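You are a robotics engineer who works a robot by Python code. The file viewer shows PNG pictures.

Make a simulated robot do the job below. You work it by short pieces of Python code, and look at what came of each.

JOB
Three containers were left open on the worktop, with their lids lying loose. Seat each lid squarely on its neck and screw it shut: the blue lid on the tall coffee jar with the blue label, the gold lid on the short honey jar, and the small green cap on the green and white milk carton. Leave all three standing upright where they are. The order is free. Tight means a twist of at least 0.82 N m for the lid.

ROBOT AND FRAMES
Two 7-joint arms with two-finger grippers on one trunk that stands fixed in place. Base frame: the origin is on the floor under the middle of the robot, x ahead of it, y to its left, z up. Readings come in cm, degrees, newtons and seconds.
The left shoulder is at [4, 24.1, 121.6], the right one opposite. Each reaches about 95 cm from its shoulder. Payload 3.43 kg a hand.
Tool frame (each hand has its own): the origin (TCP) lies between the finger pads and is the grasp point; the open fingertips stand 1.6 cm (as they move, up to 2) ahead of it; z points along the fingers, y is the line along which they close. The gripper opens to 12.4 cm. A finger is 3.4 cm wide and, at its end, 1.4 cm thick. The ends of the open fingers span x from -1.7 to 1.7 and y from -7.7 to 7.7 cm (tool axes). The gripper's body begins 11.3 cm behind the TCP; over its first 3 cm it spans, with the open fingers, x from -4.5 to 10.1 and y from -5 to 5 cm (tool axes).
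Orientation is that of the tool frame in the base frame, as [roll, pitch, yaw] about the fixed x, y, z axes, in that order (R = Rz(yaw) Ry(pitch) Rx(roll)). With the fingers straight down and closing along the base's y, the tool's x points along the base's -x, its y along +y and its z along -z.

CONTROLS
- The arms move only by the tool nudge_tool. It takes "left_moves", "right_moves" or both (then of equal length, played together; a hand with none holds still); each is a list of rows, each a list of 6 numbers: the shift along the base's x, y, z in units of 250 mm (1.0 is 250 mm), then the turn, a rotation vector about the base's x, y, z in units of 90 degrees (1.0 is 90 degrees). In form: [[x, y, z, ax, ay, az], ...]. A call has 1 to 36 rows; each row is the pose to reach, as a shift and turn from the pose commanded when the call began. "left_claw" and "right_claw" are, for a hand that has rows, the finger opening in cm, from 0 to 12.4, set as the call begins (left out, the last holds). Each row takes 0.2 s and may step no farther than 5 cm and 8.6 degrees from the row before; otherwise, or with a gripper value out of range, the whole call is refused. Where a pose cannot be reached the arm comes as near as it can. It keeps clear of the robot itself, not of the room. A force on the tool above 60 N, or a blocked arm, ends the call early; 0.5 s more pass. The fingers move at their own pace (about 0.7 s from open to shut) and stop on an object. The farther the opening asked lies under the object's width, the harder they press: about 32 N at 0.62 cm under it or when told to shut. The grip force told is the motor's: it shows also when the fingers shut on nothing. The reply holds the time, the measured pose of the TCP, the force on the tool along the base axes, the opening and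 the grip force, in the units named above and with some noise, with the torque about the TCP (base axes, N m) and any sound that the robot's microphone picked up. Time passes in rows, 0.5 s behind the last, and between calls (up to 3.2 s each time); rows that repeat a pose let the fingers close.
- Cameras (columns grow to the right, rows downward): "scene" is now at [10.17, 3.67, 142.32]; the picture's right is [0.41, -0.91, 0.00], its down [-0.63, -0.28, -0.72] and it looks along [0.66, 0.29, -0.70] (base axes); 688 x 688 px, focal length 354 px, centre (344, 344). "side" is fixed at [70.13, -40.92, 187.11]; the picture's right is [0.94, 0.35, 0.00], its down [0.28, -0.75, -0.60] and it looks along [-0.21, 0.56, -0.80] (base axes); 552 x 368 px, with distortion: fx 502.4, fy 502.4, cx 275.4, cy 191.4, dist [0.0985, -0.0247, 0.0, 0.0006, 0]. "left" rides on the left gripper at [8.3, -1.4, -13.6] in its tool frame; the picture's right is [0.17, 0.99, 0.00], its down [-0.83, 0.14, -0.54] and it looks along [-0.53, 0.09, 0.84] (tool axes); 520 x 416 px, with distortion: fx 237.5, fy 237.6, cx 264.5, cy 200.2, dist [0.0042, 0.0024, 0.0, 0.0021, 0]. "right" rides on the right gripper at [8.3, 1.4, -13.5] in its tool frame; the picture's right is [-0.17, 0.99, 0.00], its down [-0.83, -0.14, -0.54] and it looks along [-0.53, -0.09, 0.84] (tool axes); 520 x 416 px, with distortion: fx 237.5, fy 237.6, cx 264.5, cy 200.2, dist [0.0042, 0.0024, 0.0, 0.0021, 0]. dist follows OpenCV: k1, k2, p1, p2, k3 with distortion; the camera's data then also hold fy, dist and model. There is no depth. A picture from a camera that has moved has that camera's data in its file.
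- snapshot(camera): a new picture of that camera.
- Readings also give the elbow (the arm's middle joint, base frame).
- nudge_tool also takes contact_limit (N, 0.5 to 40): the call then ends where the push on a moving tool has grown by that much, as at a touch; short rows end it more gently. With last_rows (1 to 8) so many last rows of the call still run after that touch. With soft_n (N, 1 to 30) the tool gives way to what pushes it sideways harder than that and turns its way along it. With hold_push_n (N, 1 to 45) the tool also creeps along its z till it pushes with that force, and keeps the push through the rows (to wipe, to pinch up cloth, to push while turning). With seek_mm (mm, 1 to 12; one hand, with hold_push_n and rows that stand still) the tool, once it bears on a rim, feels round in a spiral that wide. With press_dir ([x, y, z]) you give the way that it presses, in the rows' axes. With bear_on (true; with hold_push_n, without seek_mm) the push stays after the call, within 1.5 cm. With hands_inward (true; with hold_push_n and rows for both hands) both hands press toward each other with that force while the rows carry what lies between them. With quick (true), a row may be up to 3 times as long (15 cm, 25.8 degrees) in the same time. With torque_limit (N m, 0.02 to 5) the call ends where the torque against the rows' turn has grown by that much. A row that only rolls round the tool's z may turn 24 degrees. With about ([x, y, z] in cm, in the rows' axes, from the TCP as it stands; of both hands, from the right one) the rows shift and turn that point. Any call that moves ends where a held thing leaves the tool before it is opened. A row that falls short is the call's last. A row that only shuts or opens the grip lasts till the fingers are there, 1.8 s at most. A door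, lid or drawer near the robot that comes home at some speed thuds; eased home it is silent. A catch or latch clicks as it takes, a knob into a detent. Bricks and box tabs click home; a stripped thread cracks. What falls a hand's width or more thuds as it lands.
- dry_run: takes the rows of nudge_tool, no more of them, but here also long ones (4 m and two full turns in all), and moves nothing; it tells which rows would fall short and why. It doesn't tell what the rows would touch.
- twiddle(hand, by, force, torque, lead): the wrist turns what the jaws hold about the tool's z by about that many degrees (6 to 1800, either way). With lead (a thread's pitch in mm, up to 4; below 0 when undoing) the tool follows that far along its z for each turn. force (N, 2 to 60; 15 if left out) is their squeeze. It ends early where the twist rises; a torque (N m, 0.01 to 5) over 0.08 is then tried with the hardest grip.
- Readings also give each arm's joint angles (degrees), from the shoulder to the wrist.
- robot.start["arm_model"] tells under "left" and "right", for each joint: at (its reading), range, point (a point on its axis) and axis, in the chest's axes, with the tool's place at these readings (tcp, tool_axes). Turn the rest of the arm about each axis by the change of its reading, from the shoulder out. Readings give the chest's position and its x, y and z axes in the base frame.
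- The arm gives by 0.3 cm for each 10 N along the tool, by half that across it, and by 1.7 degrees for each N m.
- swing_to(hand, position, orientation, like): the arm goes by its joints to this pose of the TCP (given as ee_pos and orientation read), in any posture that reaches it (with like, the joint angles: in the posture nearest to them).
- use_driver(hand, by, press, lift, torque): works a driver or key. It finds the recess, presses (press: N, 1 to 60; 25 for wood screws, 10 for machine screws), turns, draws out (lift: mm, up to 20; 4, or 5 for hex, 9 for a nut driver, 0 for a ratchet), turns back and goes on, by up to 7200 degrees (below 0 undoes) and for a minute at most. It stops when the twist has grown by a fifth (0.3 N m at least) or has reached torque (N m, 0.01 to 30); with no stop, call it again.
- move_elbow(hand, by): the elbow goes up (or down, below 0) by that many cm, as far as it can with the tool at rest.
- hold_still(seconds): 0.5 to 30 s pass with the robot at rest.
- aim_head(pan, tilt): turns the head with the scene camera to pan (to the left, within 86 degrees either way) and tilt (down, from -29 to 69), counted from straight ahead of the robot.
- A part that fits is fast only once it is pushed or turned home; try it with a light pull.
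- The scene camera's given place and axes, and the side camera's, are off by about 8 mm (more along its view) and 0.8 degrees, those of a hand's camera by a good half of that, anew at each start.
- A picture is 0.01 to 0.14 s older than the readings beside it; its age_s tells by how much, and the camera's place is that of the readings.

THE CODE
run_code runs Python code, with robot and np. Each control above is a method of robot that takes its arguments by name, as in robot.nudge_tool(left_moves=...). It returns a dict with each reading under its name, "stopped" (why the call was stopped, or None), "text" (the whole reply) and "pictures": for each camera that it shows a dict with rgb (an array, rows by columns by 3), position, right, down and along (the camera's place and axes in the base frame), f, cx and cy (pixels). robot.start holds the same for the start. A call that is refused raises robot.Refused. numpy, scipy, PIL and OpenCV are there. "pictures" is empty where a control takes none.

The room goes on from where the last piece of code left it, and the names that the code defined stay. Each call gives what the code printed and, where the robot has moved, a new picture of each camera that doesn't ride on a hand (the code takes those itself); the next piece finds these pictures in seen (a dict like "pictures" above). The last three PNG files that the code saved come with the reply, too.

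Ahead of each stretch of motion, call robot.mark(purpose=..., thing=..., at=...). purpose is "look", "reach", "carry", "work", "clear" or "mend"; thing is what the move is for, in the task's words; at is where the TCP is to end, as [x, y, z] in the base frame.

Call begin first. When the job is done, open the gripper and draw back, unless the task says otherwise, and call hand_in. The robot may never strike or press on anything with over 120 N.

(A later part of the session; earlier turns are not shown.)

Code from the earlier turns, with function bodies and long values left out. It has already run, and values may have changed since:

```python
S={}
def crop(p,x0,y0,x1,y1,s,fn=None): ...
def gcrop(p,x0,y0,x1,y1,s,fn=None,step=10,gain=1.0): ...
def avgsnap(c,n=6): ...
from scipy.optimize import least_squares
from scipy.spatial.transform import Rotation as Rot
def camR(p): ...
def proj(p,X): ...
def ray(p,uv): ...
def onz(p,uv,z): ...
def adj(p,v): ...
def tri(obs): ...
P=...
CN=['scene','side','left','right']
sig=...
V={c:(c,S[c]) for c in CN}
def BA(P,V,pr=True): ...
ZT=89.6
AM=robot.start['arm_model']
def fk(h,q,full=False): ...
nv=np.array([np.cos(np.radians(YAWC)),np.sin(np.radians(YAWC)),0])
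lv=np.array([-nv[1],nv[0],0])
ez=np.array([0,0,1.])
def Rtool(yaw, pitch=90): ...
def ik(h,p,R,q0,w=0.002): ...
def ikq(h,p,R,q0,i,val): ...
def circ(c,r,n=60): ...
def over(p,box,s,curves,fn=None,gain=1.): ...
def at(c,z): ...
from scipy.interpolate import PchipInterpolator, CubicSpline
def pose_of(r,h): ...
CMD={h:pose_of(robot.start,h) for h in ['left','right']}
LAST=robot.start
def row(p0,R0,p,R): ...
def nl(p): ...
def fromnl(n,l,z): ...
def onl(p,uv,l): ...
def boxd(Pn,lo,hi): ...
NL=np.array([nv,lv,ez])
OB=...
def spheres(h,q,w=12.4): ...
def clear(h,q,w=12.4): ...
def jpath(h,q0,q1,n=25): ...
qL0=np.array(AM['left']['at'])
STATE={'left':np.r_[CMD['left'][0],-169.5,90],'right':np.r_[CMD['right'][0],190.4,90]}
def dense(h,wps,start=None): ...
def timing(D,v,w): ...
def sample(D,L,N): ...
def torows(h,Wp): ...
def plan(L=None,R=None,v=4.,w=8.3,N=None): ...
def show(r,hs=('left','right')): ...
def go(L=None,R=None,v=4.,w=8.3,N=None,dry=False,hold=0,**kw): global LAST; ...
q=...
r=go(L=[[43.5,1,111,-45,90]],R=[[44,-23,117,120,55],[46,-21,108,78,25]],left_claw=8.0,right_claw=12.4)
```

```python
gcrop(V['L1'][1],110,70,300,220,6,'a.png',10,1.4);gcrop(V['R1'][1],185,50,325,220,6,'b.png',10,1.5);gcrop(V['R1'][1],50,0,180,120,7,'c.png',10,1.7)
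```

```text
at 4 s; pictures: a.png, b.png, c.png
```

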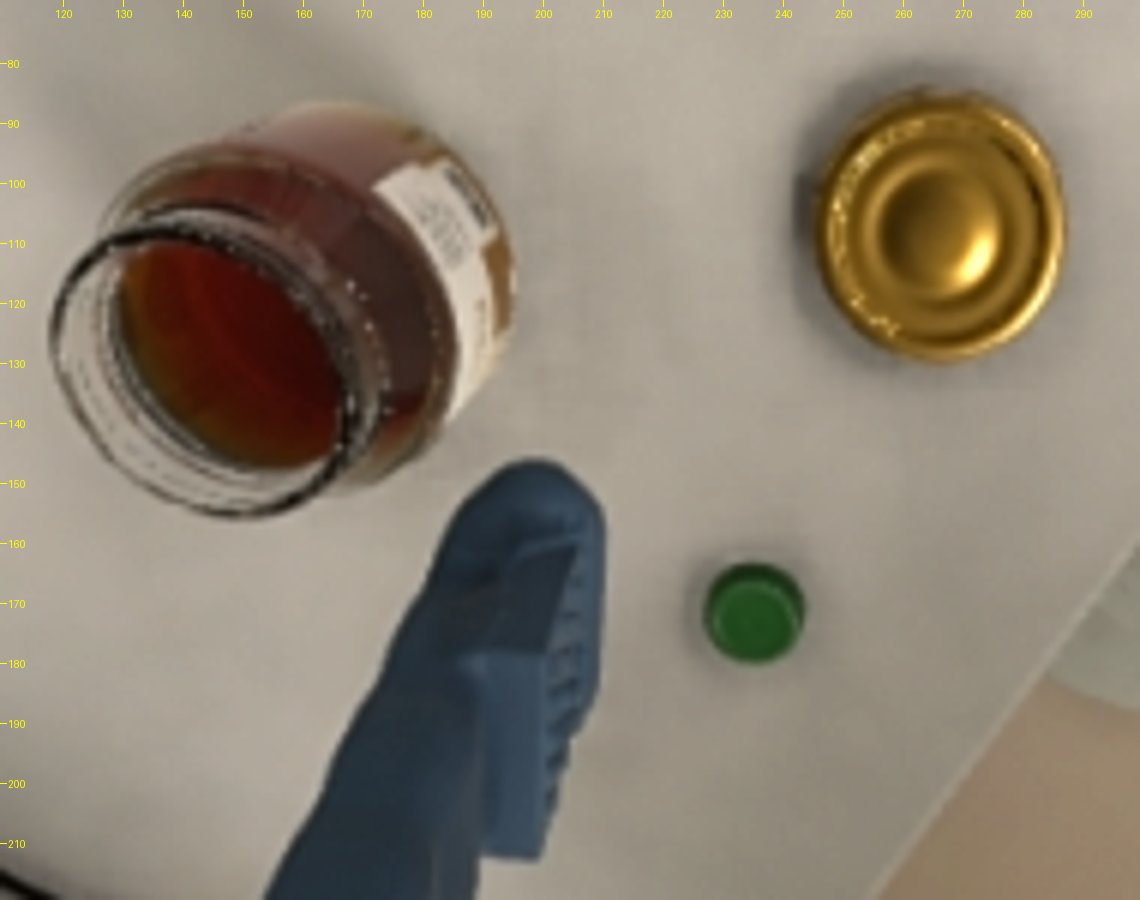

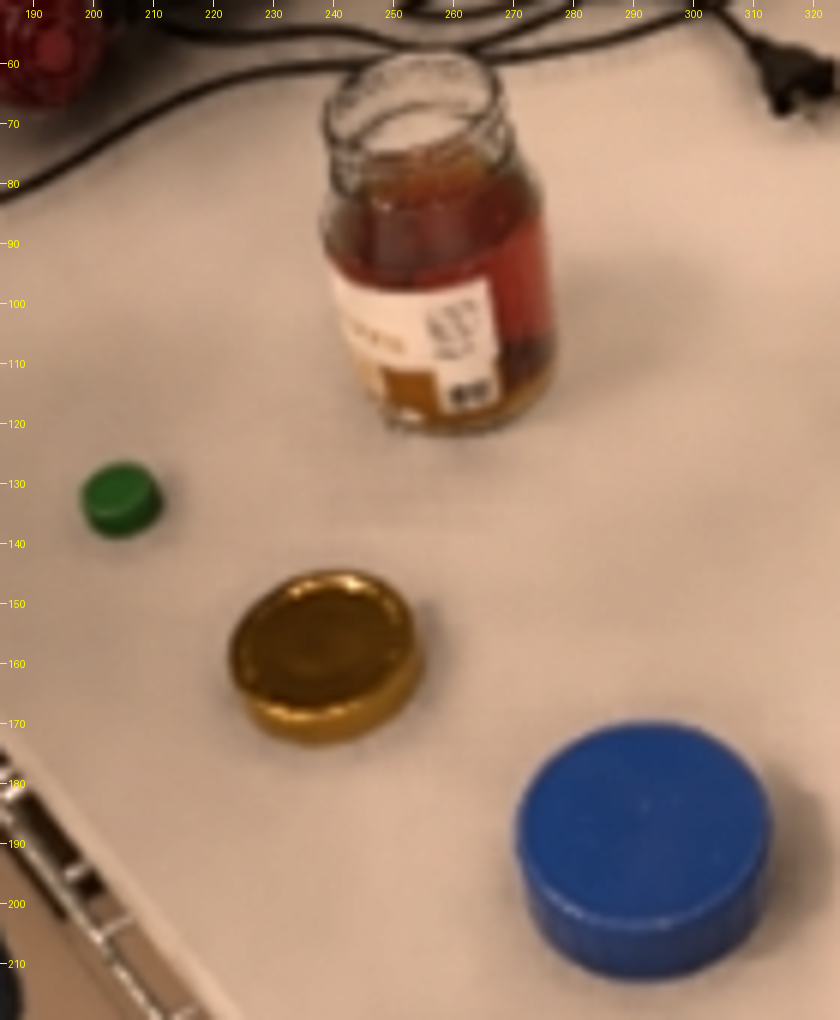

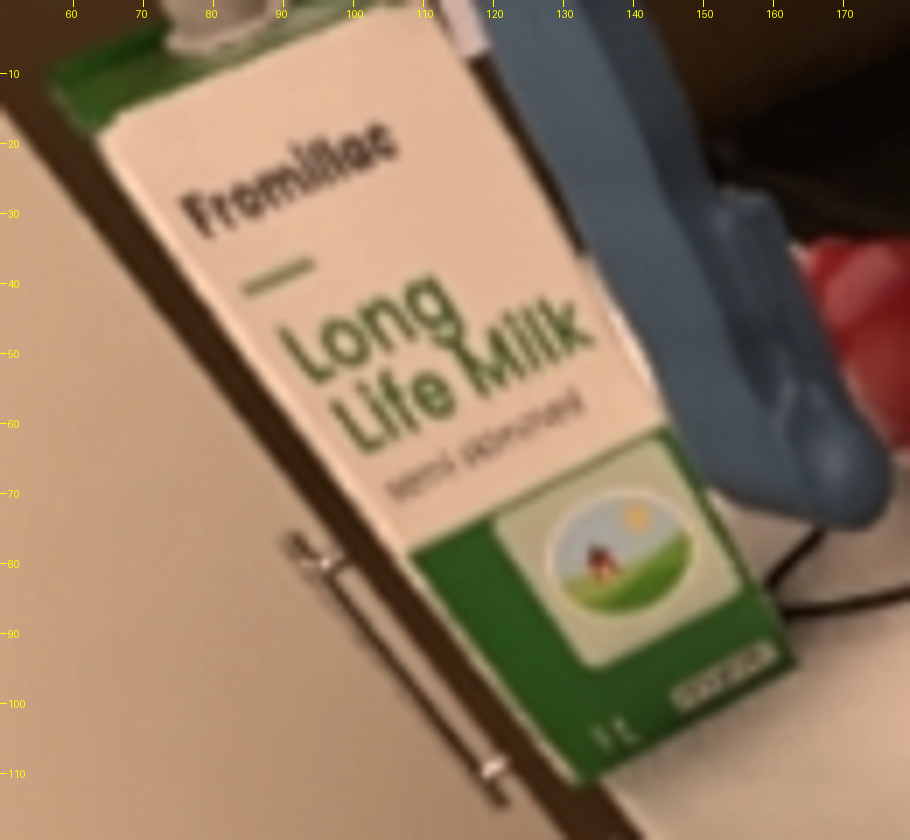

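```python
from scipy.ndimage import map_coordinates, gaussian_filter1d
def cp(x0,y0,s,X_,Y_): return (x0+X_/s-.5,y0+Y_/s-.5)
P['green'].update(L1=cp(110,70,6,754,622),R1=cp(185,50,6,118,488))
P['gold'].update(L1=cp(110,70,6,940,230),R1=cp(185,50,6,323,643))
P['blue'].update(R1=cp(185,50,6,644,818))
P['honey'].update(L1=cp(110,70,6,207,376),R1=cp(185,50,6,413,100))
P['cNR'].update(R1=cp(50,0,7,92,138));P['cbNR'].update(R1=cp(50,0,7,580,789),L1=(226.7,264));P['cNL'].update(R1=cp(50,0,7,45,70))
cv,X=BA(P,V)
def lidpts(x,y,z0,r,h,ch=0.12,n=72):
    return np.r_[circ((x,y,z0),r,n),circ((x,y,z0+h-ch),r,n),circ((x,y,z0+h),r-ch,n)]
def edges(p,pts,rng=2.5,n=36,mode='grad',sel=None):
    uv=proj(p,pts);out=[];im=p['rgb'].astype(float)
    for a in np.linspace(0,2*np.pi,n,endpoint=False):
        if sel is not None and not sel(np.degrees(a)): continue
        u=np.array([np.cos(a),np.sin(a)]);s=uv[np.argmax(uv@u)];t=np.arange(-rng-1,rng+1.01,.1);tg=np.array([-u[1],u[0]])
        if not(3<s[0]<im.shape[1]-4 and 3<s[1]<im.shape[0]-4): continue
        pr=np.mean([[map_coordinates(im[:,:,c],[s[1]+t*u[1]+k*tg[1],s[0]+t*u[0]+k*tg[0]],order=1) for c in range(3)] for k in(-.7,0,.7)],0)
        if mode=='grad': g=np.linalg.norm(gaussian_filter1d(pr,5,axis=1,order=1),axis=0)
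        elif mode=='dark': g=gaussian_filter1d(pr.sum(0),6,order=2,mode='nearest')
        i=10+np.argmax(g[10:-10]);out.append(np.r_[u,s+t[i]*u])
    return np.array(out)
def supres(p,pts,E): return (proj(p,pts)@E[:,:2].T).max(0)-(E[:,:2]*E[:,2:]).sum(1)
LID={'green':np.r_[X['green'][:2],1.3,1.1],'gold':np.r_[X['gold'][:2],2.8,1.3],'blue':np.r_[X['blue'][:2],3.15,2.6]}
ZT=X['cbNR'][2]
LV={'green':['scene','side','left','right','L1','R1'],'gold':['scene','side','left','right','L1','R1'],'blue':['scene','side','left','right','L1','R1']}
def view(k): return adj(V[k][1],cv[V[k][0]])
EXTRA=[]
SEL={}
def BA2(it=2):
    global cv,X,LID,ZT
    names=[n for n in P if n not in LID]
    for n in names:
        if n not in X: X[n]=tri([(view(c),uv) for c,uv in P[n].items()])
    for _ in range(it):
        E={(n,k):edges(view(k),lidpts(*LID[n][:2],ZT,*LID[n][2:]),rng=2,sel=SEL.get((n,k))) for n in LID for k in LV[n]}
        def un(x):
            return {c:x[6*i:6*i+6] for i,c in enumerate(CN)},x[24],dict(zip(LID,x[25:37].reshape(3,4))),dict(zip(names,x[37:].reshape(-1,3)))
        def res(x):
            c_,zt,L_,X_=un(x);vs={k:adj(p,c_[c]) for k,(c,p) in V.items()};r=[]
            for n in names:
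                for c,uv in P[n].items(): r+=list((proj(vs[c],X_[n])[0]-uv)/0.6)
            for (n,k),e in E.items():
                if len(e): r+=list(supres(vs[k],lidpts(*L_[n][:2],zt,*L_[n][2:]),e)/1.0)
            for c in CN: r+=list(c_[c]/sig[c])
            for f in EXTRA: r+=list(f(c_,zt))
            return r
        s=least_squares(res,np.r_[np.ravel([cv[c] for c in CN]),ZT,np.ravel(list(LID.values())),np.ravel([X[n] for n in names])],loss='soft_l1',f_scale=1,max_nfev=15)
        cv,ZT,LID,X_=un(s.x);X.update(X_)
    sd=un(np.sqrt(np.diag(np.linalg.inv(s.jac.T@s.jac))))
    print('ZT',ZT,sd[1])
    for c in CN: print(c,cv[c],sd[0][c])
    for n in LID: print(n,LID[n],sd[2][n],{k:round(float(np.sqrt(np.mean(supres(view(k),lidpts(*LID[n][:2],ZT,*LID[n][2:]),E[n,k])**2))),2) for k in LV[n]})
    for n in names: print(n,X[n],sd[3][n],{c:(proj(view(c),X[n])[0]-uv).round(1).tolist() for c,uv in P[n].items()})
BA2()
```

```text
scene [-0.9   0.15 -1.04 -0.2   0.28 -0.62]
side [-0.17  0.15  1.36  0.17 -0.01 -0.49]
left [-0.05  0.48  0.1   0.34 -0.14 -0.31]
right [ 0.02 -0.19  0.11  0.06  0.3   0.64]
green [39.43  9.6  91.01] [39.22  9.92 90.74] [0.06 0.07 0.15] {'scene': [0.2, 0.2], 'side': [-0.1, -0.2], 'left': [-0.0, -0.0], 'right': [0.2, 0.1], 'L1': [-0.2, -0.2], 'R1': [-0.0, -0.0]}
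gold [44.52 -0.13 91.16] [44.34  0.13 90.91] [0.06 0.06 0.15] {'scene': [0.3, -0.1], 'side': [0.0, -0.1], 'left': [0.2, -0.2], 'right': [0.1, 0.1], 'L1': [0.1, 0.2], 'R1': [0.3, 0.1]}
blue [ 50.75 -10.35  92.54] [ 50.71 -10.17  92.3 ] [0.1  0.08 0.16] {'scene': [-0.1, -0.3], 'side': [-0.1, 0.0], 'left': [0.1, -0.3], 'right': [-0.2, 0.3], 'R1': [-0.1, 0.1]}
honey [51.71 11.08 99.25] [51.54 11.45 99.19] [0.07 0.08 0.14] {'scene': [-0.1, 0.0], 'side': [-0.4, 0.3], 'left': [0.0, 0.4], 'L1': [-0.1, 0.0], 'R1': [-0.0, 0.0]}
coffee [ 90.36   2.23 105.9 ] [ 89.85   2.26 105.77] [0.22 0.21 0.23] {'scene': [0.2, 0.3], 'side': [0.1, -0.1], 'right': [0.2, 0.1]}
spout [ 26.21  28.61 110.91] [ 26.28  29.73 109.94] [0.11 0.14 0.23] {'scene': [0.1, 0.0], 'side': [0.1, -0.1], 'left': [0.1, -0.1]}
cNR [ 23.4   24.66 109.1 ] [ 23.21  25.35 108.65] [0.1  0.11 0.19] {'scene': [-0.0, 0.3], 'side': [0.3, 0.6], 'left': [0.1, -0.1], 'R1': [0.1, -0.6]}
cFR [ 31.4   27.97 109.31] [ 31.56  28.89 108.54] [0.11 0.13 0.22] {'scene': [-0.0, 0.0], 'side': [-0.2, 0.2], 'left': [0.1, 0.2]}
cFL [ 29.16  32.87 109.65] [ 29.3   33.98 108.85] [0.12 0.16 0.24] {'scene': [-0.1, 0.1], 'side': [0.3, -0.4], 'left': [-0.4, -0.2]}
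cNL [ 21.29  29.9  109.23] [ 21.01  30.68 108.8 ] [0.12 0.14 0.2 ] {'scene': [-0.1, -0.1], 'side': [-0.1, 0.2], 'left': [-0.1, 0.2], 'R1': [-0.1, 0.1]}
cbNR [23.58 25.05 90.15] [23.24 25.56 89.68] [0.11 0.13 0.19] {'scene': [-0.2, -0.5], 'side': [0.0, -0.3], 'left': [0.0, -0.1], 'right': [-0.7, -0.5], 'R1': [0.4, 0.0], 'L1': [0.1, 0.4]}
ZT 89.63286564308129 0.14152588602876273
scene [-1.08  0.2  -0.92 -0.22  0.12 -0.57] [0.36 0.25 0.26 0.24 0.35 0.25]
side [-0.05  0.08  1.68  0.21  0.09 -0.54] [0.39 0.39 0.39 0.21 0.21 0.24]
left [-0.04  0.52  0.19  0.24 -0.12 -0.32] [0.15 0.19 0.19 0.2  0.18 0.25]
right [ 0.06 -0.33  0.17  0.15  0.31  0.72] [0.17 0.17 0.21 0.2  0.15 0.24]
green [39.22  9.93  1.27  1.14] [0.05 0.05 0.02 0.1 ] {'scene': 0.21, 'side': 0.14, 'left': 0.15, 'right': 0.17, 'L1': 0.23, 'R1': 0.21}
gold [44.31  0.13  2.7   1.61] [0.06 0.05 0.03 0.11] {'scene': 1.0, 'side': 0.77, 'left': 0.94, 'right': 0.87, 'L1': 1.35, 'R1': 0.76}
blue [ 50.7  -10.13   3.13   2.75] [0.09 0.07 0.03 0.11] {'scene': 0.32, 'side': 0.49, 'left': 0.26, 'right': 0.15, 'L1': 0.98, 'R1': 0.22}
honey [51.51 11.44 99.2 ] [0.08 0.09 0.16] {'scene': [-0.0, 0.1], 'side': [-0.3, 0.4], 'left': [-0.1, 0.5], 'L1': [-0.2, 0.1], 'R1': [-0.2, 0.2]}
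coffee [ 89.66   2.25 105.84] [0.19 0.23 0.24] {'scene': [0.2, 0.3], 'side': [0.1, -0.2], 'right': [-0.0, 0.1]}
spout [ 26.3   29.74 109.88] [0.11 0.15 0.25] {'scene': [0.2, 0.0], 'side': [0.1, -0.2], 'left': [0.1, -0.1]}
cNR [ 23.23  25.37 108.59] [0.1  0.11 0.21] {'scene': [0.0, 0.3], 'side': [0.3, 0.5], 'left': [0.1, -0.1], 'R1': [0.0, -0.6]}
cFR [ 31.57  28.89 108.48] [0.12 0.13 0.25] {'scene': [-0.0, 0.0], 'side': [-0.2, 0.1], 'left': [0.1, 0.2]}
cFL [ 29.31  33.96 108.8 ] [0.14 0.18 0.28] {'scene': [-0.1, 0.0], 'side': [0.3, -0.5], 'left': [-0.5, -0.2]}
cNL [ 21.04  30.69 108.74] [0.11 0.14 0.22] {'scene': [-0.1, -0.0], 'side': [-0.0, 0.1], 'left': [-0.1, 0.2], 'R1': [-0.2, 0.1]}
cbNR [23.25 25.53 89.66] [0.1  0.14 0.21] {'scene': [-0.3, -0.2], 'side': [0.1, -0.2], 'left': [-0.1, -0.0], 'right': [-0.5, -0.2], 'R1': [0.3, 0.1], 'L1': [0.2, 0.5]}
at 4 s; pictures: none, as the robot has not moved
```

```python
def toolcam(k,pose):
    p=view(k);t,Rm=pose;q=dict(p);q['position']=Rm.T@(p['position']-t)
    for a in['right','down','along']: q[a]=Rm.T@p[a]
    return q
tc=toolcam('L1',pose_of(LAST,'left'));print(tc['position'])
def onx(p,uv,x):
    d=ray(p,uv);return p['position']+d*(x-p['position'][0])/d[0]
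for xx in [1.0,1.2,1.4,1.7]:
    print(xx,onx(tc,(205.8,160),xx),onx(tc,(200.3,178.7),xx),onx(tc,(199.5,212.8),-xx),'| open',onx(tc,cp(105,105,8,545,410),xx),onx(tc,cp(105,105,8,528,575),xx))
gcrop(avgsnap('scene'),430,250,590,420,6,'a.png',10,1.6);gcrop(V['L1'][1],170,135,370,245,6,'b.png',10,2.2)
```

```text
[  7.83  -1.48 -13.86]
1.0 [ 1.   -4.26  0.81] [ 1.   -4.04 -1.78] [-1.   -3.93 -2.35] | open [ 1.   -6.38  0.71] [ 1.   -5.65 -1.99]
1.2 [ 1.2  -4.18  0.38] [ 1.2  -3.97 -2.13] [-1.2  -3.99 -2.09] | open [ 1.2  -6.24  0.29] [ 1.2  -5.52 -2.33]
1.4 [ 1.4  -4.09 -0.05] [ 1.4  -3.89 -2.49] [-1.4  -4.04 -1.82] | open [ 1.4  -6.09 -0.14] [ 1.4  -5.4  -2.68]
1.7 [ 1.7  -3.97 -0.69] [ 1.7  -3.78 -3.02] [-1.7  -4.13 -1.43] | open [ 1.7  -5.88 -0.78] [ 1.7  -5.22 -3.2 ]
at 4 s; pictures: a.png, b.png
```

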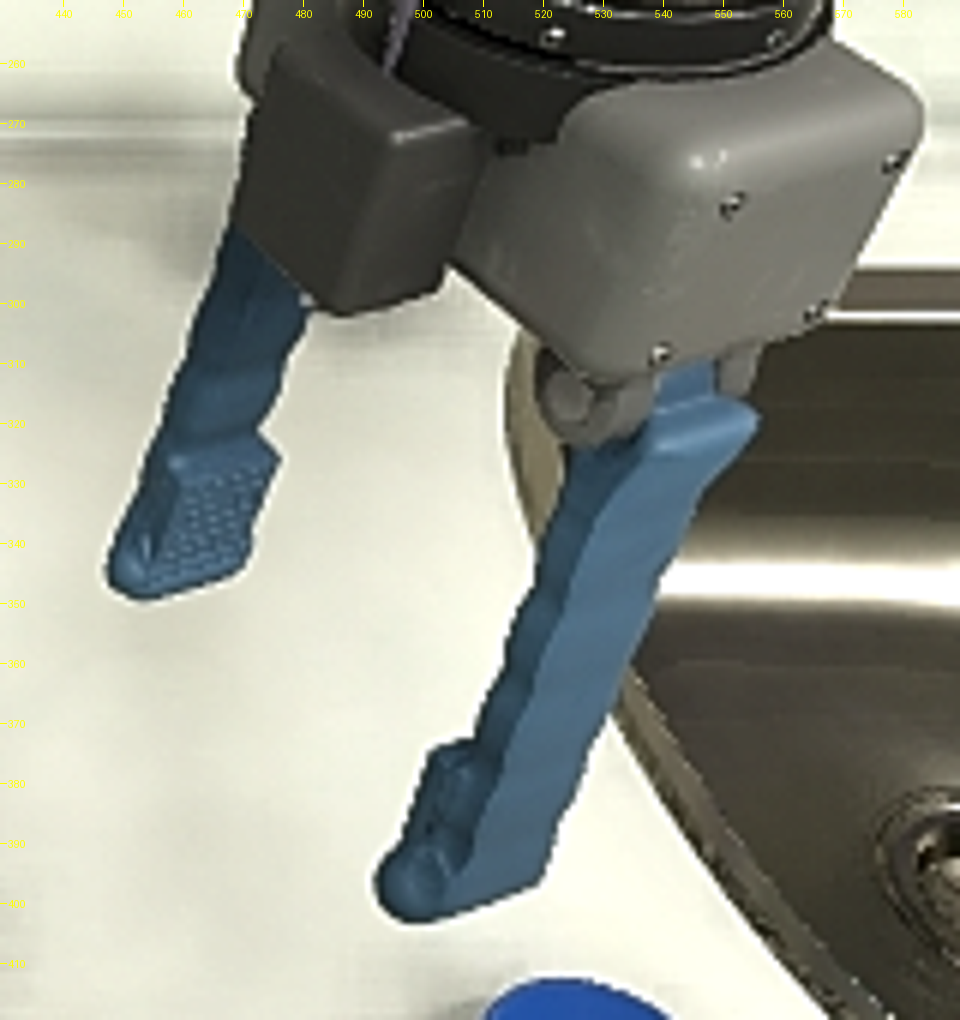

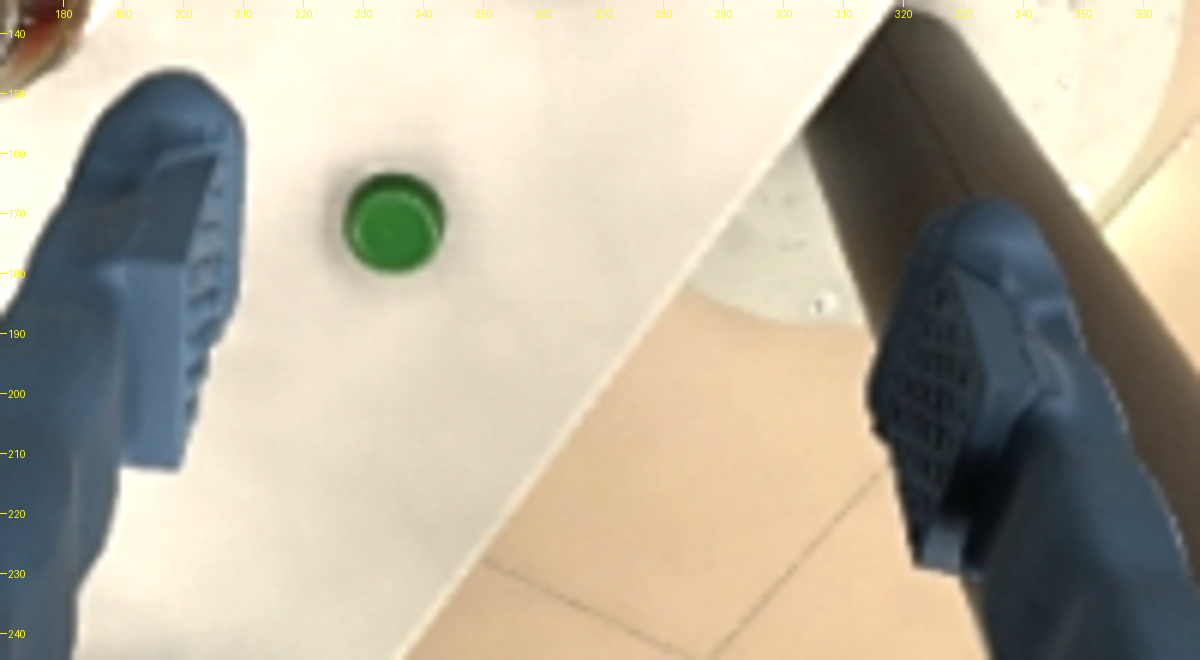

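```python
r=go(L=[[44.3,0.15,99,10,90]],left_claw=7.4)
print(clear('left',np.array(r['left_joint angles']),7.4))
V['L2']=('left',avgsnap('left'));POSE={'L2':pose_of(r,'left')}
cur=[lidpts(*LID['green'][:2],ZT,*LID['green'][2:]),lidpts(*LID['gold'][:2],ZT,2.8,1.3),circ(X['honey'],2.6)]
over(view('L2'),(60,20,400,260),3,cur,'a.png',1.3)
```

```text
t 6.5 stopped: None
  left [44.23, 0.13, 98.92] [-179.9, 0.2, 9.9] F [-1.1, -0.3, -0.7] T [0.01, -0.01, 0.03] w 7.4 g 0.0 
     q [80.6, 17.8, -76.4, 106.5, -141.8, 128.9, 50.7] el [39.32, 32.42, 116.37]
  right [46.04, -21.14, 107.92] [-179.7, -64.8, 77.6] F [-0.7, 0.2, 0.1] T [0.03, -0.02, 0.0] w 12.43 g 0.0 
     q [78.3, 81.1, -82.3, 117.1, -50.8, 53.9, -81.7] el [12.65, -59.93, 120.17]
  + left joints allow a turn about the tool's z of [240.0, -130.0]
{'cab': 30.2, 'handle': 31.9, 'carton': 1.7, 'top': 7.7, 'dryer': 13.5, 'honey': 5.1, 'upper': 22.2}
at 6 s; pictures: scene, side, a.png
```

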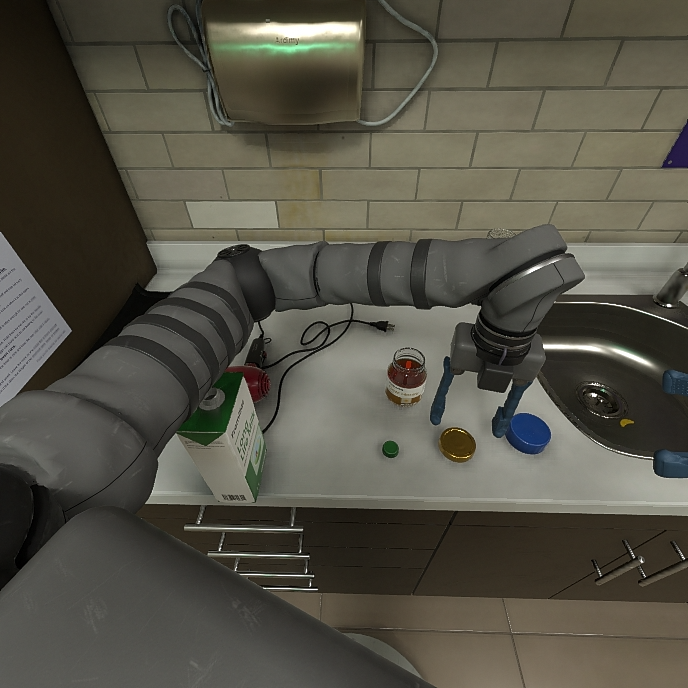

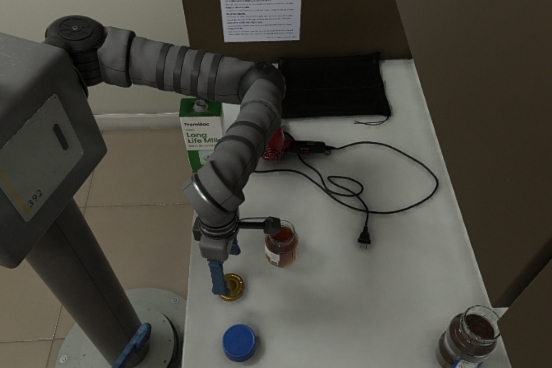

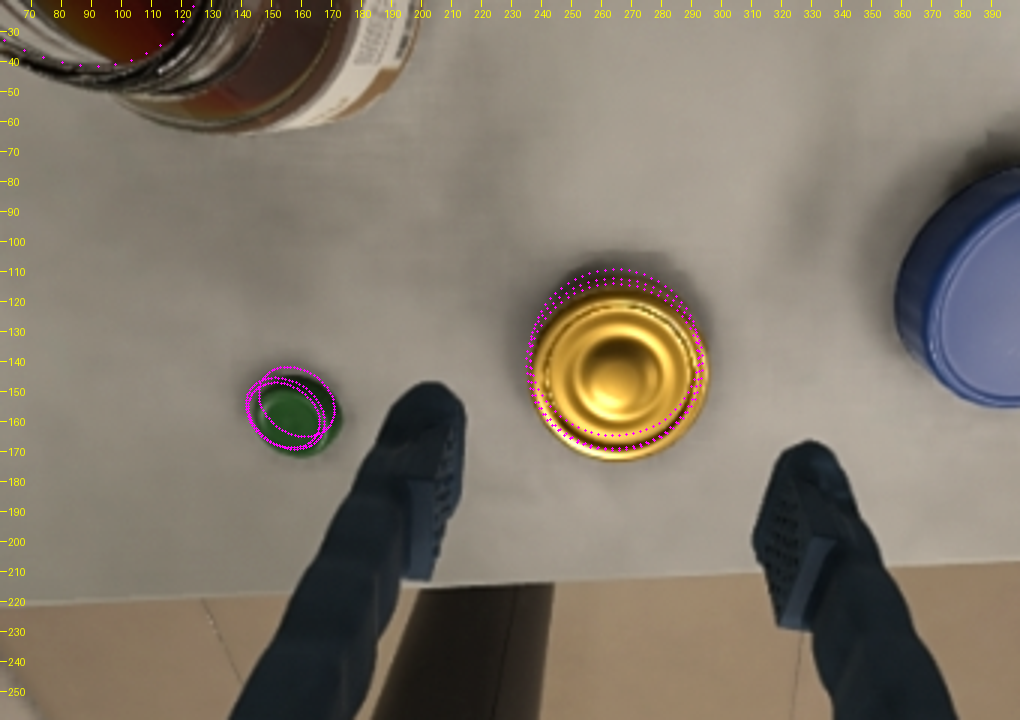

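```python
P['green'].update(L2=cp(60,20,3,292,422));P['gold'].update(L2=cp(60,20,3,618,380))
cv,X=BA(P,V)
for _ in range(4):
    r=robot.snapshot(camera='left');p=r['pictures']['left'];print(p['position'],p['along']*100,p['right']*100,r.get('left_ee_pos'),r.get('left_orientation'))
print(fk('left',LAST['left_joint angles']))
```

```text
scene [-0.93  0.16 -1.14 -0.24  0.22 -0.57]
side [-0.19  0.16  1.2   0.16 -0.01 -0.46]
left [-0.02  0.26 -0.02  0.61 -0.08 -0.32]
right [ 0.08 -0.21  0.05  0.11  0.39  0.64]
green [39.48  9.67 90.88] [39.23  9.82 90.8 ] [0.06 0.07 0.13] {'scene': [0.4, 0.3], 'side': [-0.1, -0.1], 'left': [-0.3, -0.2], 'right': [-0.1, 0.1], 'L1': [0.3, -0.0], 'R1': [0.1, 0.0], 'L2': [-0.6, -0.3]}
gold [44.56 -0.06 91.03] [44.33  0.04 91.04] [0.05 0.06 0.13] {'scene': [0.4, -0.2], 'side': [-0.1, -0.2], 'left': [-0.0, -0.3], 'right': [-0.1, 0.2], 'L1': [0.7, 0.8], 'R1': [0.2, -0.0], 'L2': [-0.1, -0.7]}
blue [ 50.75 -10.35  92.54] [ 50.71 -10.23  92.37] [0.09 0.08 0.15] {'scene': [-0.2, -0.3], 'side': [-0.1, -0.1], 'left': [0.1, -0.4], 'right': [-0.4, 0.3], 'R1': [-0.0, 0.1]}
honey [51.71 11.08 99.25] [51.61 11.4  99.21] [0.06 0.08 0.14] {'scene': [-0.1, 0.0], 'side': [-0.1, 0.5], 'left': [-0.0, 0.5], 'L1': [0.1, 0.5], 'R1': [0.4, -0.0]}
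coffee [ 90.36   2.23 105.9 ] [ 89.88   2.2  105.87] [0.21 0.19 0.22] {'scene': [0.2, 0.3], 'side': [0.1, -0.1], 'right': [0.1, 0.2]}
spout [ 26.21  28.61 110.91] [ 26.24  29.68 110.  ] [0.11 0.13 0.22] {'scene': [0.1, 0.1], 'side': [0.0, -0.1], 'left': [0.1, 0.0]}
cNR [ 23.4   24.66 109.1 ] [ 23.17  25.31 108.7 ] [0.1  0.11 0.19] {'scene': [-0.1, 0.3], 'side': [0.3, 0.6], 'left': [0.1, -0.0], 'R1': [0.0, -0.5]}
cFR [ 31.4   27.97 109.31] [ 31.53  28.85 108.59] [0.11 0.12 0.22] {'scene': [-0.1, 0.1], 'side': [-0.3, 0.2], 'left': [0.0, 0.3]}
cFL [ 29.16  32.87 109.65] [ 29.26  33.93 108.91] [0.12 0.15 0.23] {'scene': [-0.2, 0.1], 'side': [0.2, -0.4], 'left': [-0.5, -0.1]}
cNL [ 21.29  29.9  109.23] [ 20.97  30.63 108.86] [0.11 0.13 0.2 ] {'scene': [-0.1, -0.1], 'side': [-0.1, 0.2], 'left': [-0.1, 0.2], 'R1': [-0.2, 0.2]}
cbNR [23.58 25.05 90.15] [23.25 25.52 89.76] [0.1  0.13 0.18] {'scene': [-0.2, -0.7], 'side': [0.2, -0.3], 'left': [0.0, -0.3], 'right': [-0.6, -0.6], 'R1': [0.6, -0.1], 'L1': [0.5, 0.2]}
[ 52.18   2.9  112.68] [-51.2  -17.96 -84.  ] [ 33.42 -94.25  -0.21] None None
[ 52.18   2.9  112.68] [-51.2  -17.96 -84.  ] [ 33.42 -94.25  -0.21] None None
[ 52.18   2.9  112.68] [-51.2  -17.96 -84.  ] [ 33.42 -94.25  -0.21] None None
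[ 52.18   2.9  112.68] [-51.2  -17.96 -84.  ] [ 33.42 -94.25  -0.21] None None
(array([44.16,  0.13, 99.  ]), array([[ 0.98,  0.17, -0.  ],
       [ 0.17, -0.98,  0.  ],
       [-0.  , -0.  , -1.  ]]))
at 6 s; pictures: none, as the robot has not moved
```

```python
def edges(p,pts,rng=2.5,n=36,mode='grad',sel=None):
    uv=proj(p,pts);out=[];im=p['rgb'].astype(float)
    for a in np.linspace(0,2*np.pi,n,endpoint=False):
        if sel is not None and not sel(np.degrees(a)): continue
        u=np.array([np.cos(a),np.sin(a)]);s=uv[np.argmax(uv@u)];t=np.arange(-rng-1,rng+1.01,.1);tg=np.array([-u[1],u[0]])
        if not(3<s[0]<im.shape[1]-4 and 3<s[1]<im.shape[0]-4): continue
        pr=np.mean([[map_coordinates(im[:,:,c],[s[1]+t*u[1]+k*tg[1],s[0]+t*u[0]+k*tg[0]],order=1) for c in range(3)] for k in(-.7,0,.7)],0)
        if mode=='grad': g=np.linalg.norm(gaussian_filter1d(pr,5,axis=1,order=1),axis=0)
        elif mode=='gold': g=gaussian_filter1d(pr[2]-.55*pr[1],5,order=1)
        elif mode=='dark': g=gaussian_filter1d(pr.sum(0),6,order=2,mode='nearest')
        i=10+np.argmax(g[10:-10]);out.append(np.r_[u,s+t[i]*u])
    return np.array(out).reshape(-1,4)
def intool(p,pose):
    t,Rm=pose;q=dict(p);q['position']=Rm.T@(p['position']-t)
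    for a in['right','down','along']: q[a]=Rm.T@p[a]
    return q
def outtool(p,pose):
    t,Rm=pose;q=dict(p);q['position']=Rm@p['position']+t
    for a in['right','down','along']: q[a]=Rm@p[a]
    return q
TC={h:intool(robot.start['pictures'][h],pose_of(robot.start,h)) for h in['left','right']}
print(TC['left']['position'],TC['left']['along']*100,intool(V['L2'][1],POSE['L2'])['position'],intool(V['L2'][1],POSE['L2'])['along']*100)
g=np.random.RandomState(0).randn(3000,3);SPH=g/np.linalg.norm(g,axis=1)[:,None]
def tip(yc): return np.array([1.0,yc,-10.7+np.sqrt(144-(abs(yc)-3.7)**2)])+.7*SPH
def tview(k,c_=None):
    c=V[k][0];q=adj(TC[c],(c_ or cv)[c]);q['rgb']=V[k][1]['rgb'];return q
TIPV={'left':12.4,'L1':8.0,'L2':7.4,'right':12.4,'R1':12.4}
TE={}
for k,w in TIPV.items():
    for s in(-1,1):
        p=tview(k);d=np.zeros(3)
        for it,rg in enumerate([7,3,2]):
            E=edges(p,tip(s*(w/2+.7))+d,rng=rg,sel=lambda a:215<a<335)
            so=least_squares(lambda v:supres(p,tip(s*(w/2+.7))+[v[0],v[1],0],E),[0,0],loss='soft_l1',f_scale=.3);d=np.r_[so.x,0]
        TE[k,s]=E;print(k,s,d,np.std(so.fun).round(2))
```

```text
[  8.37  -1.48 -13.7 ] [-53.05   8.6   84.33] [  8.26  -1.39 -13.79] [-53.23   9.04  84.17]
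left -1 [ 0.21 -0.09  0.  ] 0.16
left 1 [ 0.39 -0.24  0.  ] 1.06
L1 -1 [ 0.19 -0.14  0.  ] 0.11
L1 1 [-0.39 -0.28  0.  ] 1.27
L2 -1 [ 0.19 -0.15  0.  ] 0.15
L2 1 [ 0.16 -0.06  0.  ] 0.21
right -1 [0.1  0.09 0.  ] 0.21
right 1 [ 0.01 -0.07  0.  ] 0.11
R1 -1 [0.1  0.09 0.  ] 0.24
R1 1 [ 0.01 -0.06  0.  ] 0.1
at 6 s; pictures: none, as the robot has not moved
```

```python
Q={'left':AM['left']['at'],'L1':[96.3, 18.3, -74.7, 104.2, -128.7, 133.0, -6.1],'L2':[80.6, 17.8, -76.4, 106.5, -141.8, 128.9, 50.7]}
CM={'left':pose_of(robot.start,'left'),'L1':(np.array([43.5,1,111]),Rtool(-45)),'L2':(np.array([44.3,.15,99]),Rtool(10))}
RD={'left':pose_of(robot.start,'left'),'L1':(np.array([43.58, 0.83, 111.03]),Rot.from_euler('xyz',[-179.9, -0.2, -45.1],degrees=True).as_matrix()),'L2':POSE['L2']}
for nm,D in [('fk',{k:fk('left',Q[k]) for k in Q}),('cmd',CM),('read',RD)]:
    for k in Q:
        q=intool(V[k][1],D[k]);print(nm,k,q['position'],q['along']*57.3,q['right']*57.3)
print(seen['scene']['position'],seen['scene']['along']*100,S['scene']['along']*100)
p=robot.snapshot(camera='right')['pictures']['right'];print(p['position'],p['along']*57.3,V['R1'][1]['position'],V['R1'][1]['along']*57.3)
```

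```text
fk left [  8.33  -1.44 -13.62] [-30.42   5.05  48.3 ] [ 9.47 56.51  0.06]
fk L1 [  8.39  -1.47 -13.73] [-30.3    5.04  48.37] [ 9.5  56.51  0.07]
fk L2 [  8.34  -1.35 -13.71] [-30.52   5.12  48.23] [ 9.52 56.5   0.03]
cmd left [  8.37  -1.48 -13.7 ] [-30.4    4.93  48.32] [ 9.48 56.51  0.2 ]
cmd L1 [  8.49  -1.44 -13.8 ] [-30.3    4.9   48.38] [ 9.34 56.53  0.12]
cmd L2 [  8.24  -1.34 -13.68] [-30.68   5.04  48.13] [ 9.48 56.51  0.12]
read left [  8.37  -1.48 -13.7 ] [-30.4    4.93  48.32] [ 9.48 56.51  0.2 ]
read L1 [  8.36  -1.54 -13.74] [-30.46   5.04  48.27] [ 9.44 56.52  0.05]
read L2 [  8.26  -1.39 -13.79] [-30.5    5.18  48.23] [ 9.58 56.49 -0.01]
[ 10.17   3.67 142.32] [ 65.52  29.4  -69.59] [ 65.52  29.4  -69.59]
[ 45.47 -30.06 121.34] [  1.36  31.06 -48.13] [ 45.47 -30.08 121.33] [  1.41  31.08 -48.11]
at 6 s; pictures: none, as the robot has not moved
```

```python
qs=[intool(V[k][1],D[k]) for D in [{k:fk('left',Q[k]) for k in Q},RD] for k in Q]
for a in['position','right','down','along']: TC['left'][a]=np.mean([q[a] for q in qs],0)
print(TC['right']['position'],TC['right']['along']*57.3,TC['right']['right']*57.3)
M_=np.array([1,-1,1])
for a in['position','down','along']: TC['right'][a]=TC['left'][a]*M_
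TC['right']['right']=-TC['left']['right']*M_
def toolpose(k):
    c,p=V[k];U,_,Vt=np.linalg.svd(camR(p).T@camR(TC[c]));Rm=U@Vt
    return p['position']-Rm@TC[c]['position'],Rm
DV={}
def view(k): return adj(V[k][1],cv[V[k][0]]+DV.get(k,np.zeros(6)))
GOODT=[('left',-1),('L2',-1),('L2',1),('right',-1),('right',1)]
RIM={'honey':np.r_[X['honey'],2.55]};RV={'honey':['scene','side','L1','R1']}
LV['green'].append('L2');LV['gold'].append('L2');LV['blue'].append('L2')
CHM={'green':.12,'gold':.15,'blue':.12}
def lp(n,L_,zt): return lidpts(*L_[n][:2],zt,*L_[n][2:],ch=CHM[n])
def BA2(it=2):
    global cv,X,LID,ZT,DV
    names=[n for n in P if n not in LID]
    hv=sorted({k for n in P for k in P[n] if V[k][0] in('left','right')}|{k for n in LV for k in LV[n] if V[k][0] in('left','right')})
    for n in names:
        if n not in X: X[n]=tri([(view(c),uv) for c,uv in P[n].items()])
    m=37+3*len(names)
    for _ in range(it):
        E={(n,k):edges(view(k),lp(n,LID,ZT),rng=2,sel=SEL.get((n,k)),mode='gold' if n=='gold' else 'grad') for n in LID for k in LV[n]}
        def un(x):
            return {c:x[6*i:6*i+6] for i,c in enumerate(CN)},x[24],dict(zip(LID,x[25:37].reshape(3,4))),dict(zip(names,x[37:m].reshape(-1,3))),dict(zip(hv,x[m:].reshape(-1,6)))
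        def res(x):
            c_,zt,L_,X_,dv=un(x);vs={k:adj(V[k][1],c_[V[k][0]]+dv.get(k,0)) for k in hv+['scene','side']};r=[]
            for n in names:
                for c,uv in P[n].items(): r+=list((proj(vs[c],X_[n])[0]-uv)/0.5)
            for (n,k),e in E.items():
                if len(e): r+=list(supres(vs[k],lp(n,L_,zt),e)/1.0)
            for c in CN: r+=list(c_[c]/sig[c])
            for k in hv: r+=list(dv[k]/np.array([.06]*3+[.1]*3))
            for k,s_ in GOODT: r+=list(supres(tview(k,c_),tip(s_*(TIPV[k]/2+.7)),TE[k,s_])/3)
            return r
        s=least_squares(res,np.r_[np.ravel([cv[c] for c in CN]),ZT,np.ravel(list(LID.values())),np.ravel([X[n] for n in names]),np.ravel([DV.get(k,np.zeros(6)) for k in hv])],loss='soft_l1',f_scale=1,max_nfev=10)
        cv,ZT,LID,X_,DV=un(s.x);X.update(X_)
    sd=un(np.sqrt(np.diag(np.linalg.inv(s.jac.T@s.jac))))
    print('ZT',ZT,sd[1])
    for c in CN: print(c,cv[c],sd[0][c])
    print(DV)
    for n in LID: print(n,LID[n],sd[2][n],{k:round(float(np.sqrt(np.mean(supres(view(k),lp(n,LID,ZT),E[n,k])**2))),2) for k in LV[n]})
    for n in names: print(n,X[n],sd[3][n],{c:(proj(view(c),X[n])[0]-uv).round(1).tolist() for c,uv in P[n].items()})
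    print({ks:supres(tview(ks[0]),tip(ks[1]*(TIPV[ks[0]]/2+.7)),TE[ks])[[0,5,-1]].round(1) for ks in GOODT})
LID['gold']=np.r_[X['gold'][:2],2.8,1.3];LID['green'][:2]=X['green'][:2];LID['blue'][:2]=X['blue'][:2]
BA2(3)
over(view('L2'),(130,60,450,240),4,[lp(n,LID,ZT) for n in LID],'a.png',1.3)
```

```text
[  8.49   1.38 -13.6 ] [-30.42  -5.07  48.29] [-9.46 56.52 -0.03]
ZT 89.82280440723223 0.11737698218489012
scene [-0.92  0.24 -1.15 -0.29  0.2  -0.49] [0.33 0.21 0.2  0.21 0.31 0.19]
side [-0.07 -0.02  1.46  0.24  0.13 -0.4 ] [0.38 0.36 0.29 0.19 0.21 0.18]
left [ 0.    0.45  0.07  0.28 -0.05 -0.16] [0.08 0.07 0.11 0.16 0.15 0.18]
right [-0.   -0.35 -0.1   0.24  0.29  0.83] [0.09 0.07 0.13 0.14 0.15 0.18]
{'L1': array([ 0.04,  0.02,  0.01,  0.06, -0.13,  0.03]), 'L2': array([-0.03, -0.03, -0.02, -0.04,  0.08, -0.03]), 'R1': array([ 0.02, -0.  , -0.01, -0.01, -0.03, -0.  ]), 'left': array([-0.01, -0.01, -0.  , -0.02,  0.01, -0.02]), 'right': array([-0.01,  0.  ,  0.01,  0.03,  0.04,  0.02])}
green [39.17  9.8   1.28  1.09] [0.06 0.07 0.02 0.08] {'scene': 0.17, 'side': 0.15, 'left': 0.12, 'right': 0.13, 'L1': 0.24, 'R1': 0.18, 'L2': 0.57}
gold [44.29  0.05  2.81  1.6 ] [0.06 0.06 0.02 0.08] {'scene': 0.49, 'side': 0.26, 'left': 0.49, 'right': 0.26, 'L1': 0.94, 'R1': 0.25, 'L2': 1.15}
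blue [ 50.7  -10.22   3.16   2.66] [0.07 0.07 0.02 0.08] {'scene': 0.22, 'side': 0.5, 'left': 0.35, 'right': 0.17, 'L1': 0.84, 'R1': 0.22, 'L2': 0.42}
honey [51.47 11.35 99.35] [0.08 0.09 0.13] {'scene': [-0.1, 0.0], 'side': [-0.3, 0.4], 'left': [-0.2, 0.7], 'L1': [-0.2, 0.1], 'R1': [-0.2, 0.3]}
coffee [ 89.65   2.24 106.07] [0.18 0.18 0.19] {'scene': [0.2, 0.2], 'side': [0.1, -0.2], 'right': [-0.1, -0.0]}
spout [ 26.18  29.6  110.02] [0.11 0.13 0.19] {'scene': [0.2, 0.0], 'side': [0.1, -0.1], 'left': [0.1, -0.1]}
cNR [ 23.13  25.23 108.72] [0.1  0.11 0.15] {'scene': [-0.0, 0.2], 'side': [0.4, 0.6], 'left': [0.1, -0.1], 'R1': [0.1, -0.6]}
cFR [ 31.46  28.76 108.63] [0.12 0.13 0.19] {'scene': [-0.0, 0.0], 'side': [-0.2, 0.1], 'left': [0.0, 0.3]}
cFL [ 29.19  33.82 108.95] [0.13 0.16 0.22] {'scene': [-0.1, 0.1], 'side': [0.3, -0.5], 'left': [-0.4, -0.2]}
cNL [ 20.92  30.55 108.86] [0.11 0.12 0.16] {'scene': [-0.1, -0.1], 'side': [0.0, 0.1], 'left': [-0.1, 0.1], 'R1': [-0.2, 0.1]}
cbNR [23.16 25.39 89.78] [0.1  0.12 0.18] {'scene': [-0.2, -0.1], 'side': [0.1, -0.2], 'left': [-0.0, -0.1], 'right': [-0.7, -0.1], 'R1': [0.3, 0.0], 'L1': [0.2, 0.5]}
{('left', -1): array([-0. , -0.5, -0.5]), ('L2', -1): array([-0.7, -0.4,  0.4]), ('L2', 1): array([-0. , -0. , -0.6]), ('right', -1): array([ 0. , -0.2, -0.6]), ('right', 1): array([ 0.7,  0.3, -0.5])}
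at 6 s; pictures: a.png
```

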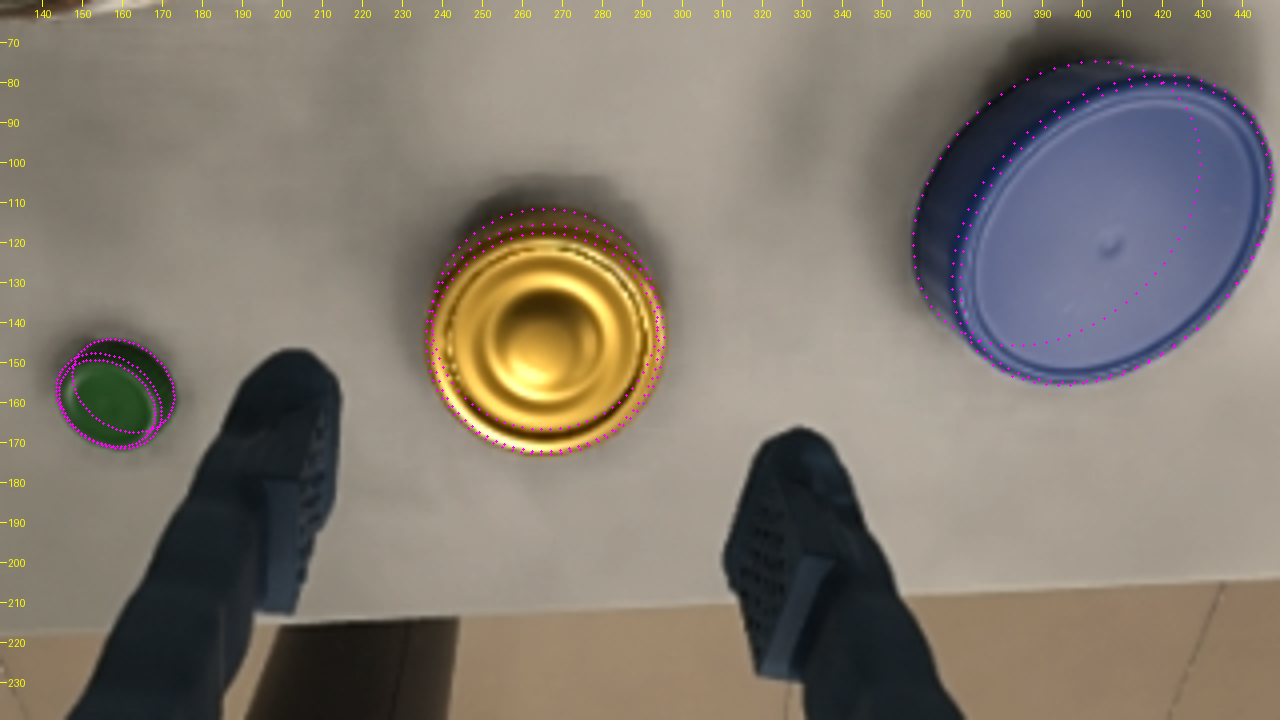

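```python
robot.mark(purpose='reach',thing='gold lid',at=[44.3,0.05,91.9])
r=robot.move_elbow(hand='left',by=17);LAST=r;show(r,['left'])
print(clear('left',np.array(r['left_joint angles']),7.4))
if r['left_elbow'][2]>127:
    r=go(L=[[44.35,0.05,92.6,25,90]],v=2.5)
    print(clear('left',np.array(r['left_joint angles']),7.4))
    V['L3']=('left',avgsnap('left'));V['R2']=('right',avgsnap('right'));print(toolpose('L3'))
    over(view('L3'),(130,80,400,250),4,[lp(n,LID,ZT) for n in LID],'a.png',1.3)
    over(view('R2'),(170,100,320,220),7,[lp(n,LID,ZT) for n in LID],'b.png',1.3)
```

```text
t 8.0 stopped: None
  left [44.13, 0.02, 99.01] [-179.9, 0.1, 9.8] F [0.1, -0.3, -0.1] T [-0.01, 0.01, 0.0] w 7.4 g 0.1 
     q [111.9, 15.5, -111.6, 106.5, -96.9, 83.3, 69.7] el [37.83, 31.25, 133.91]
{'cab': 30.5, 'handle': 32.1, 'carton': 10.9, 'top': 7.7, 'dryer': 27.0, 'honey': 5.2, 'upper': 9.7}
t 9.5 stopped: None
  left [44.38, 0.02, 92.8] [-179.6, 0.0, 25.1] F [0.2, 1.0, 0.2] T [0.01, 0.02, 0.0] w 7.4 g 0.1 
     q [105.3, 14.2, -114.4, 105.5, -102.6, 79.3, 88.6] el [39.27, 30.47, 129.85]
  right [46.03, -21.15, 107.92] [-179.8, -64.8, 77.6] F [-0.4, 0.7, 0.1] T [0.0, -0.06, -0.02] w 12.43 g 0.0 
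     q [78.3, 81.1, -82.3, 117.1, -50.8, 53.9, -81.7] el [12.65, -59.93, 120.17]
  + left joints allow a turn about the tool's z of [260.0, -110.0]
{'cab': 30.8, 'handle': 32.2, 'carton': 9.5, 'top': 1.4, 'dryer': 25.9, 'honey': 5.0, 'upper': 12.5}
(array([44.45, -0.05, 92.68]), array([[ 0.91,  0.42, -0.  ],
       [ 0.42, -0.91,  0.  ],
       [ 0.  , -0.  , -1.  ]]))
at 9 s; pictures: scene, side, a.png, b.png
```

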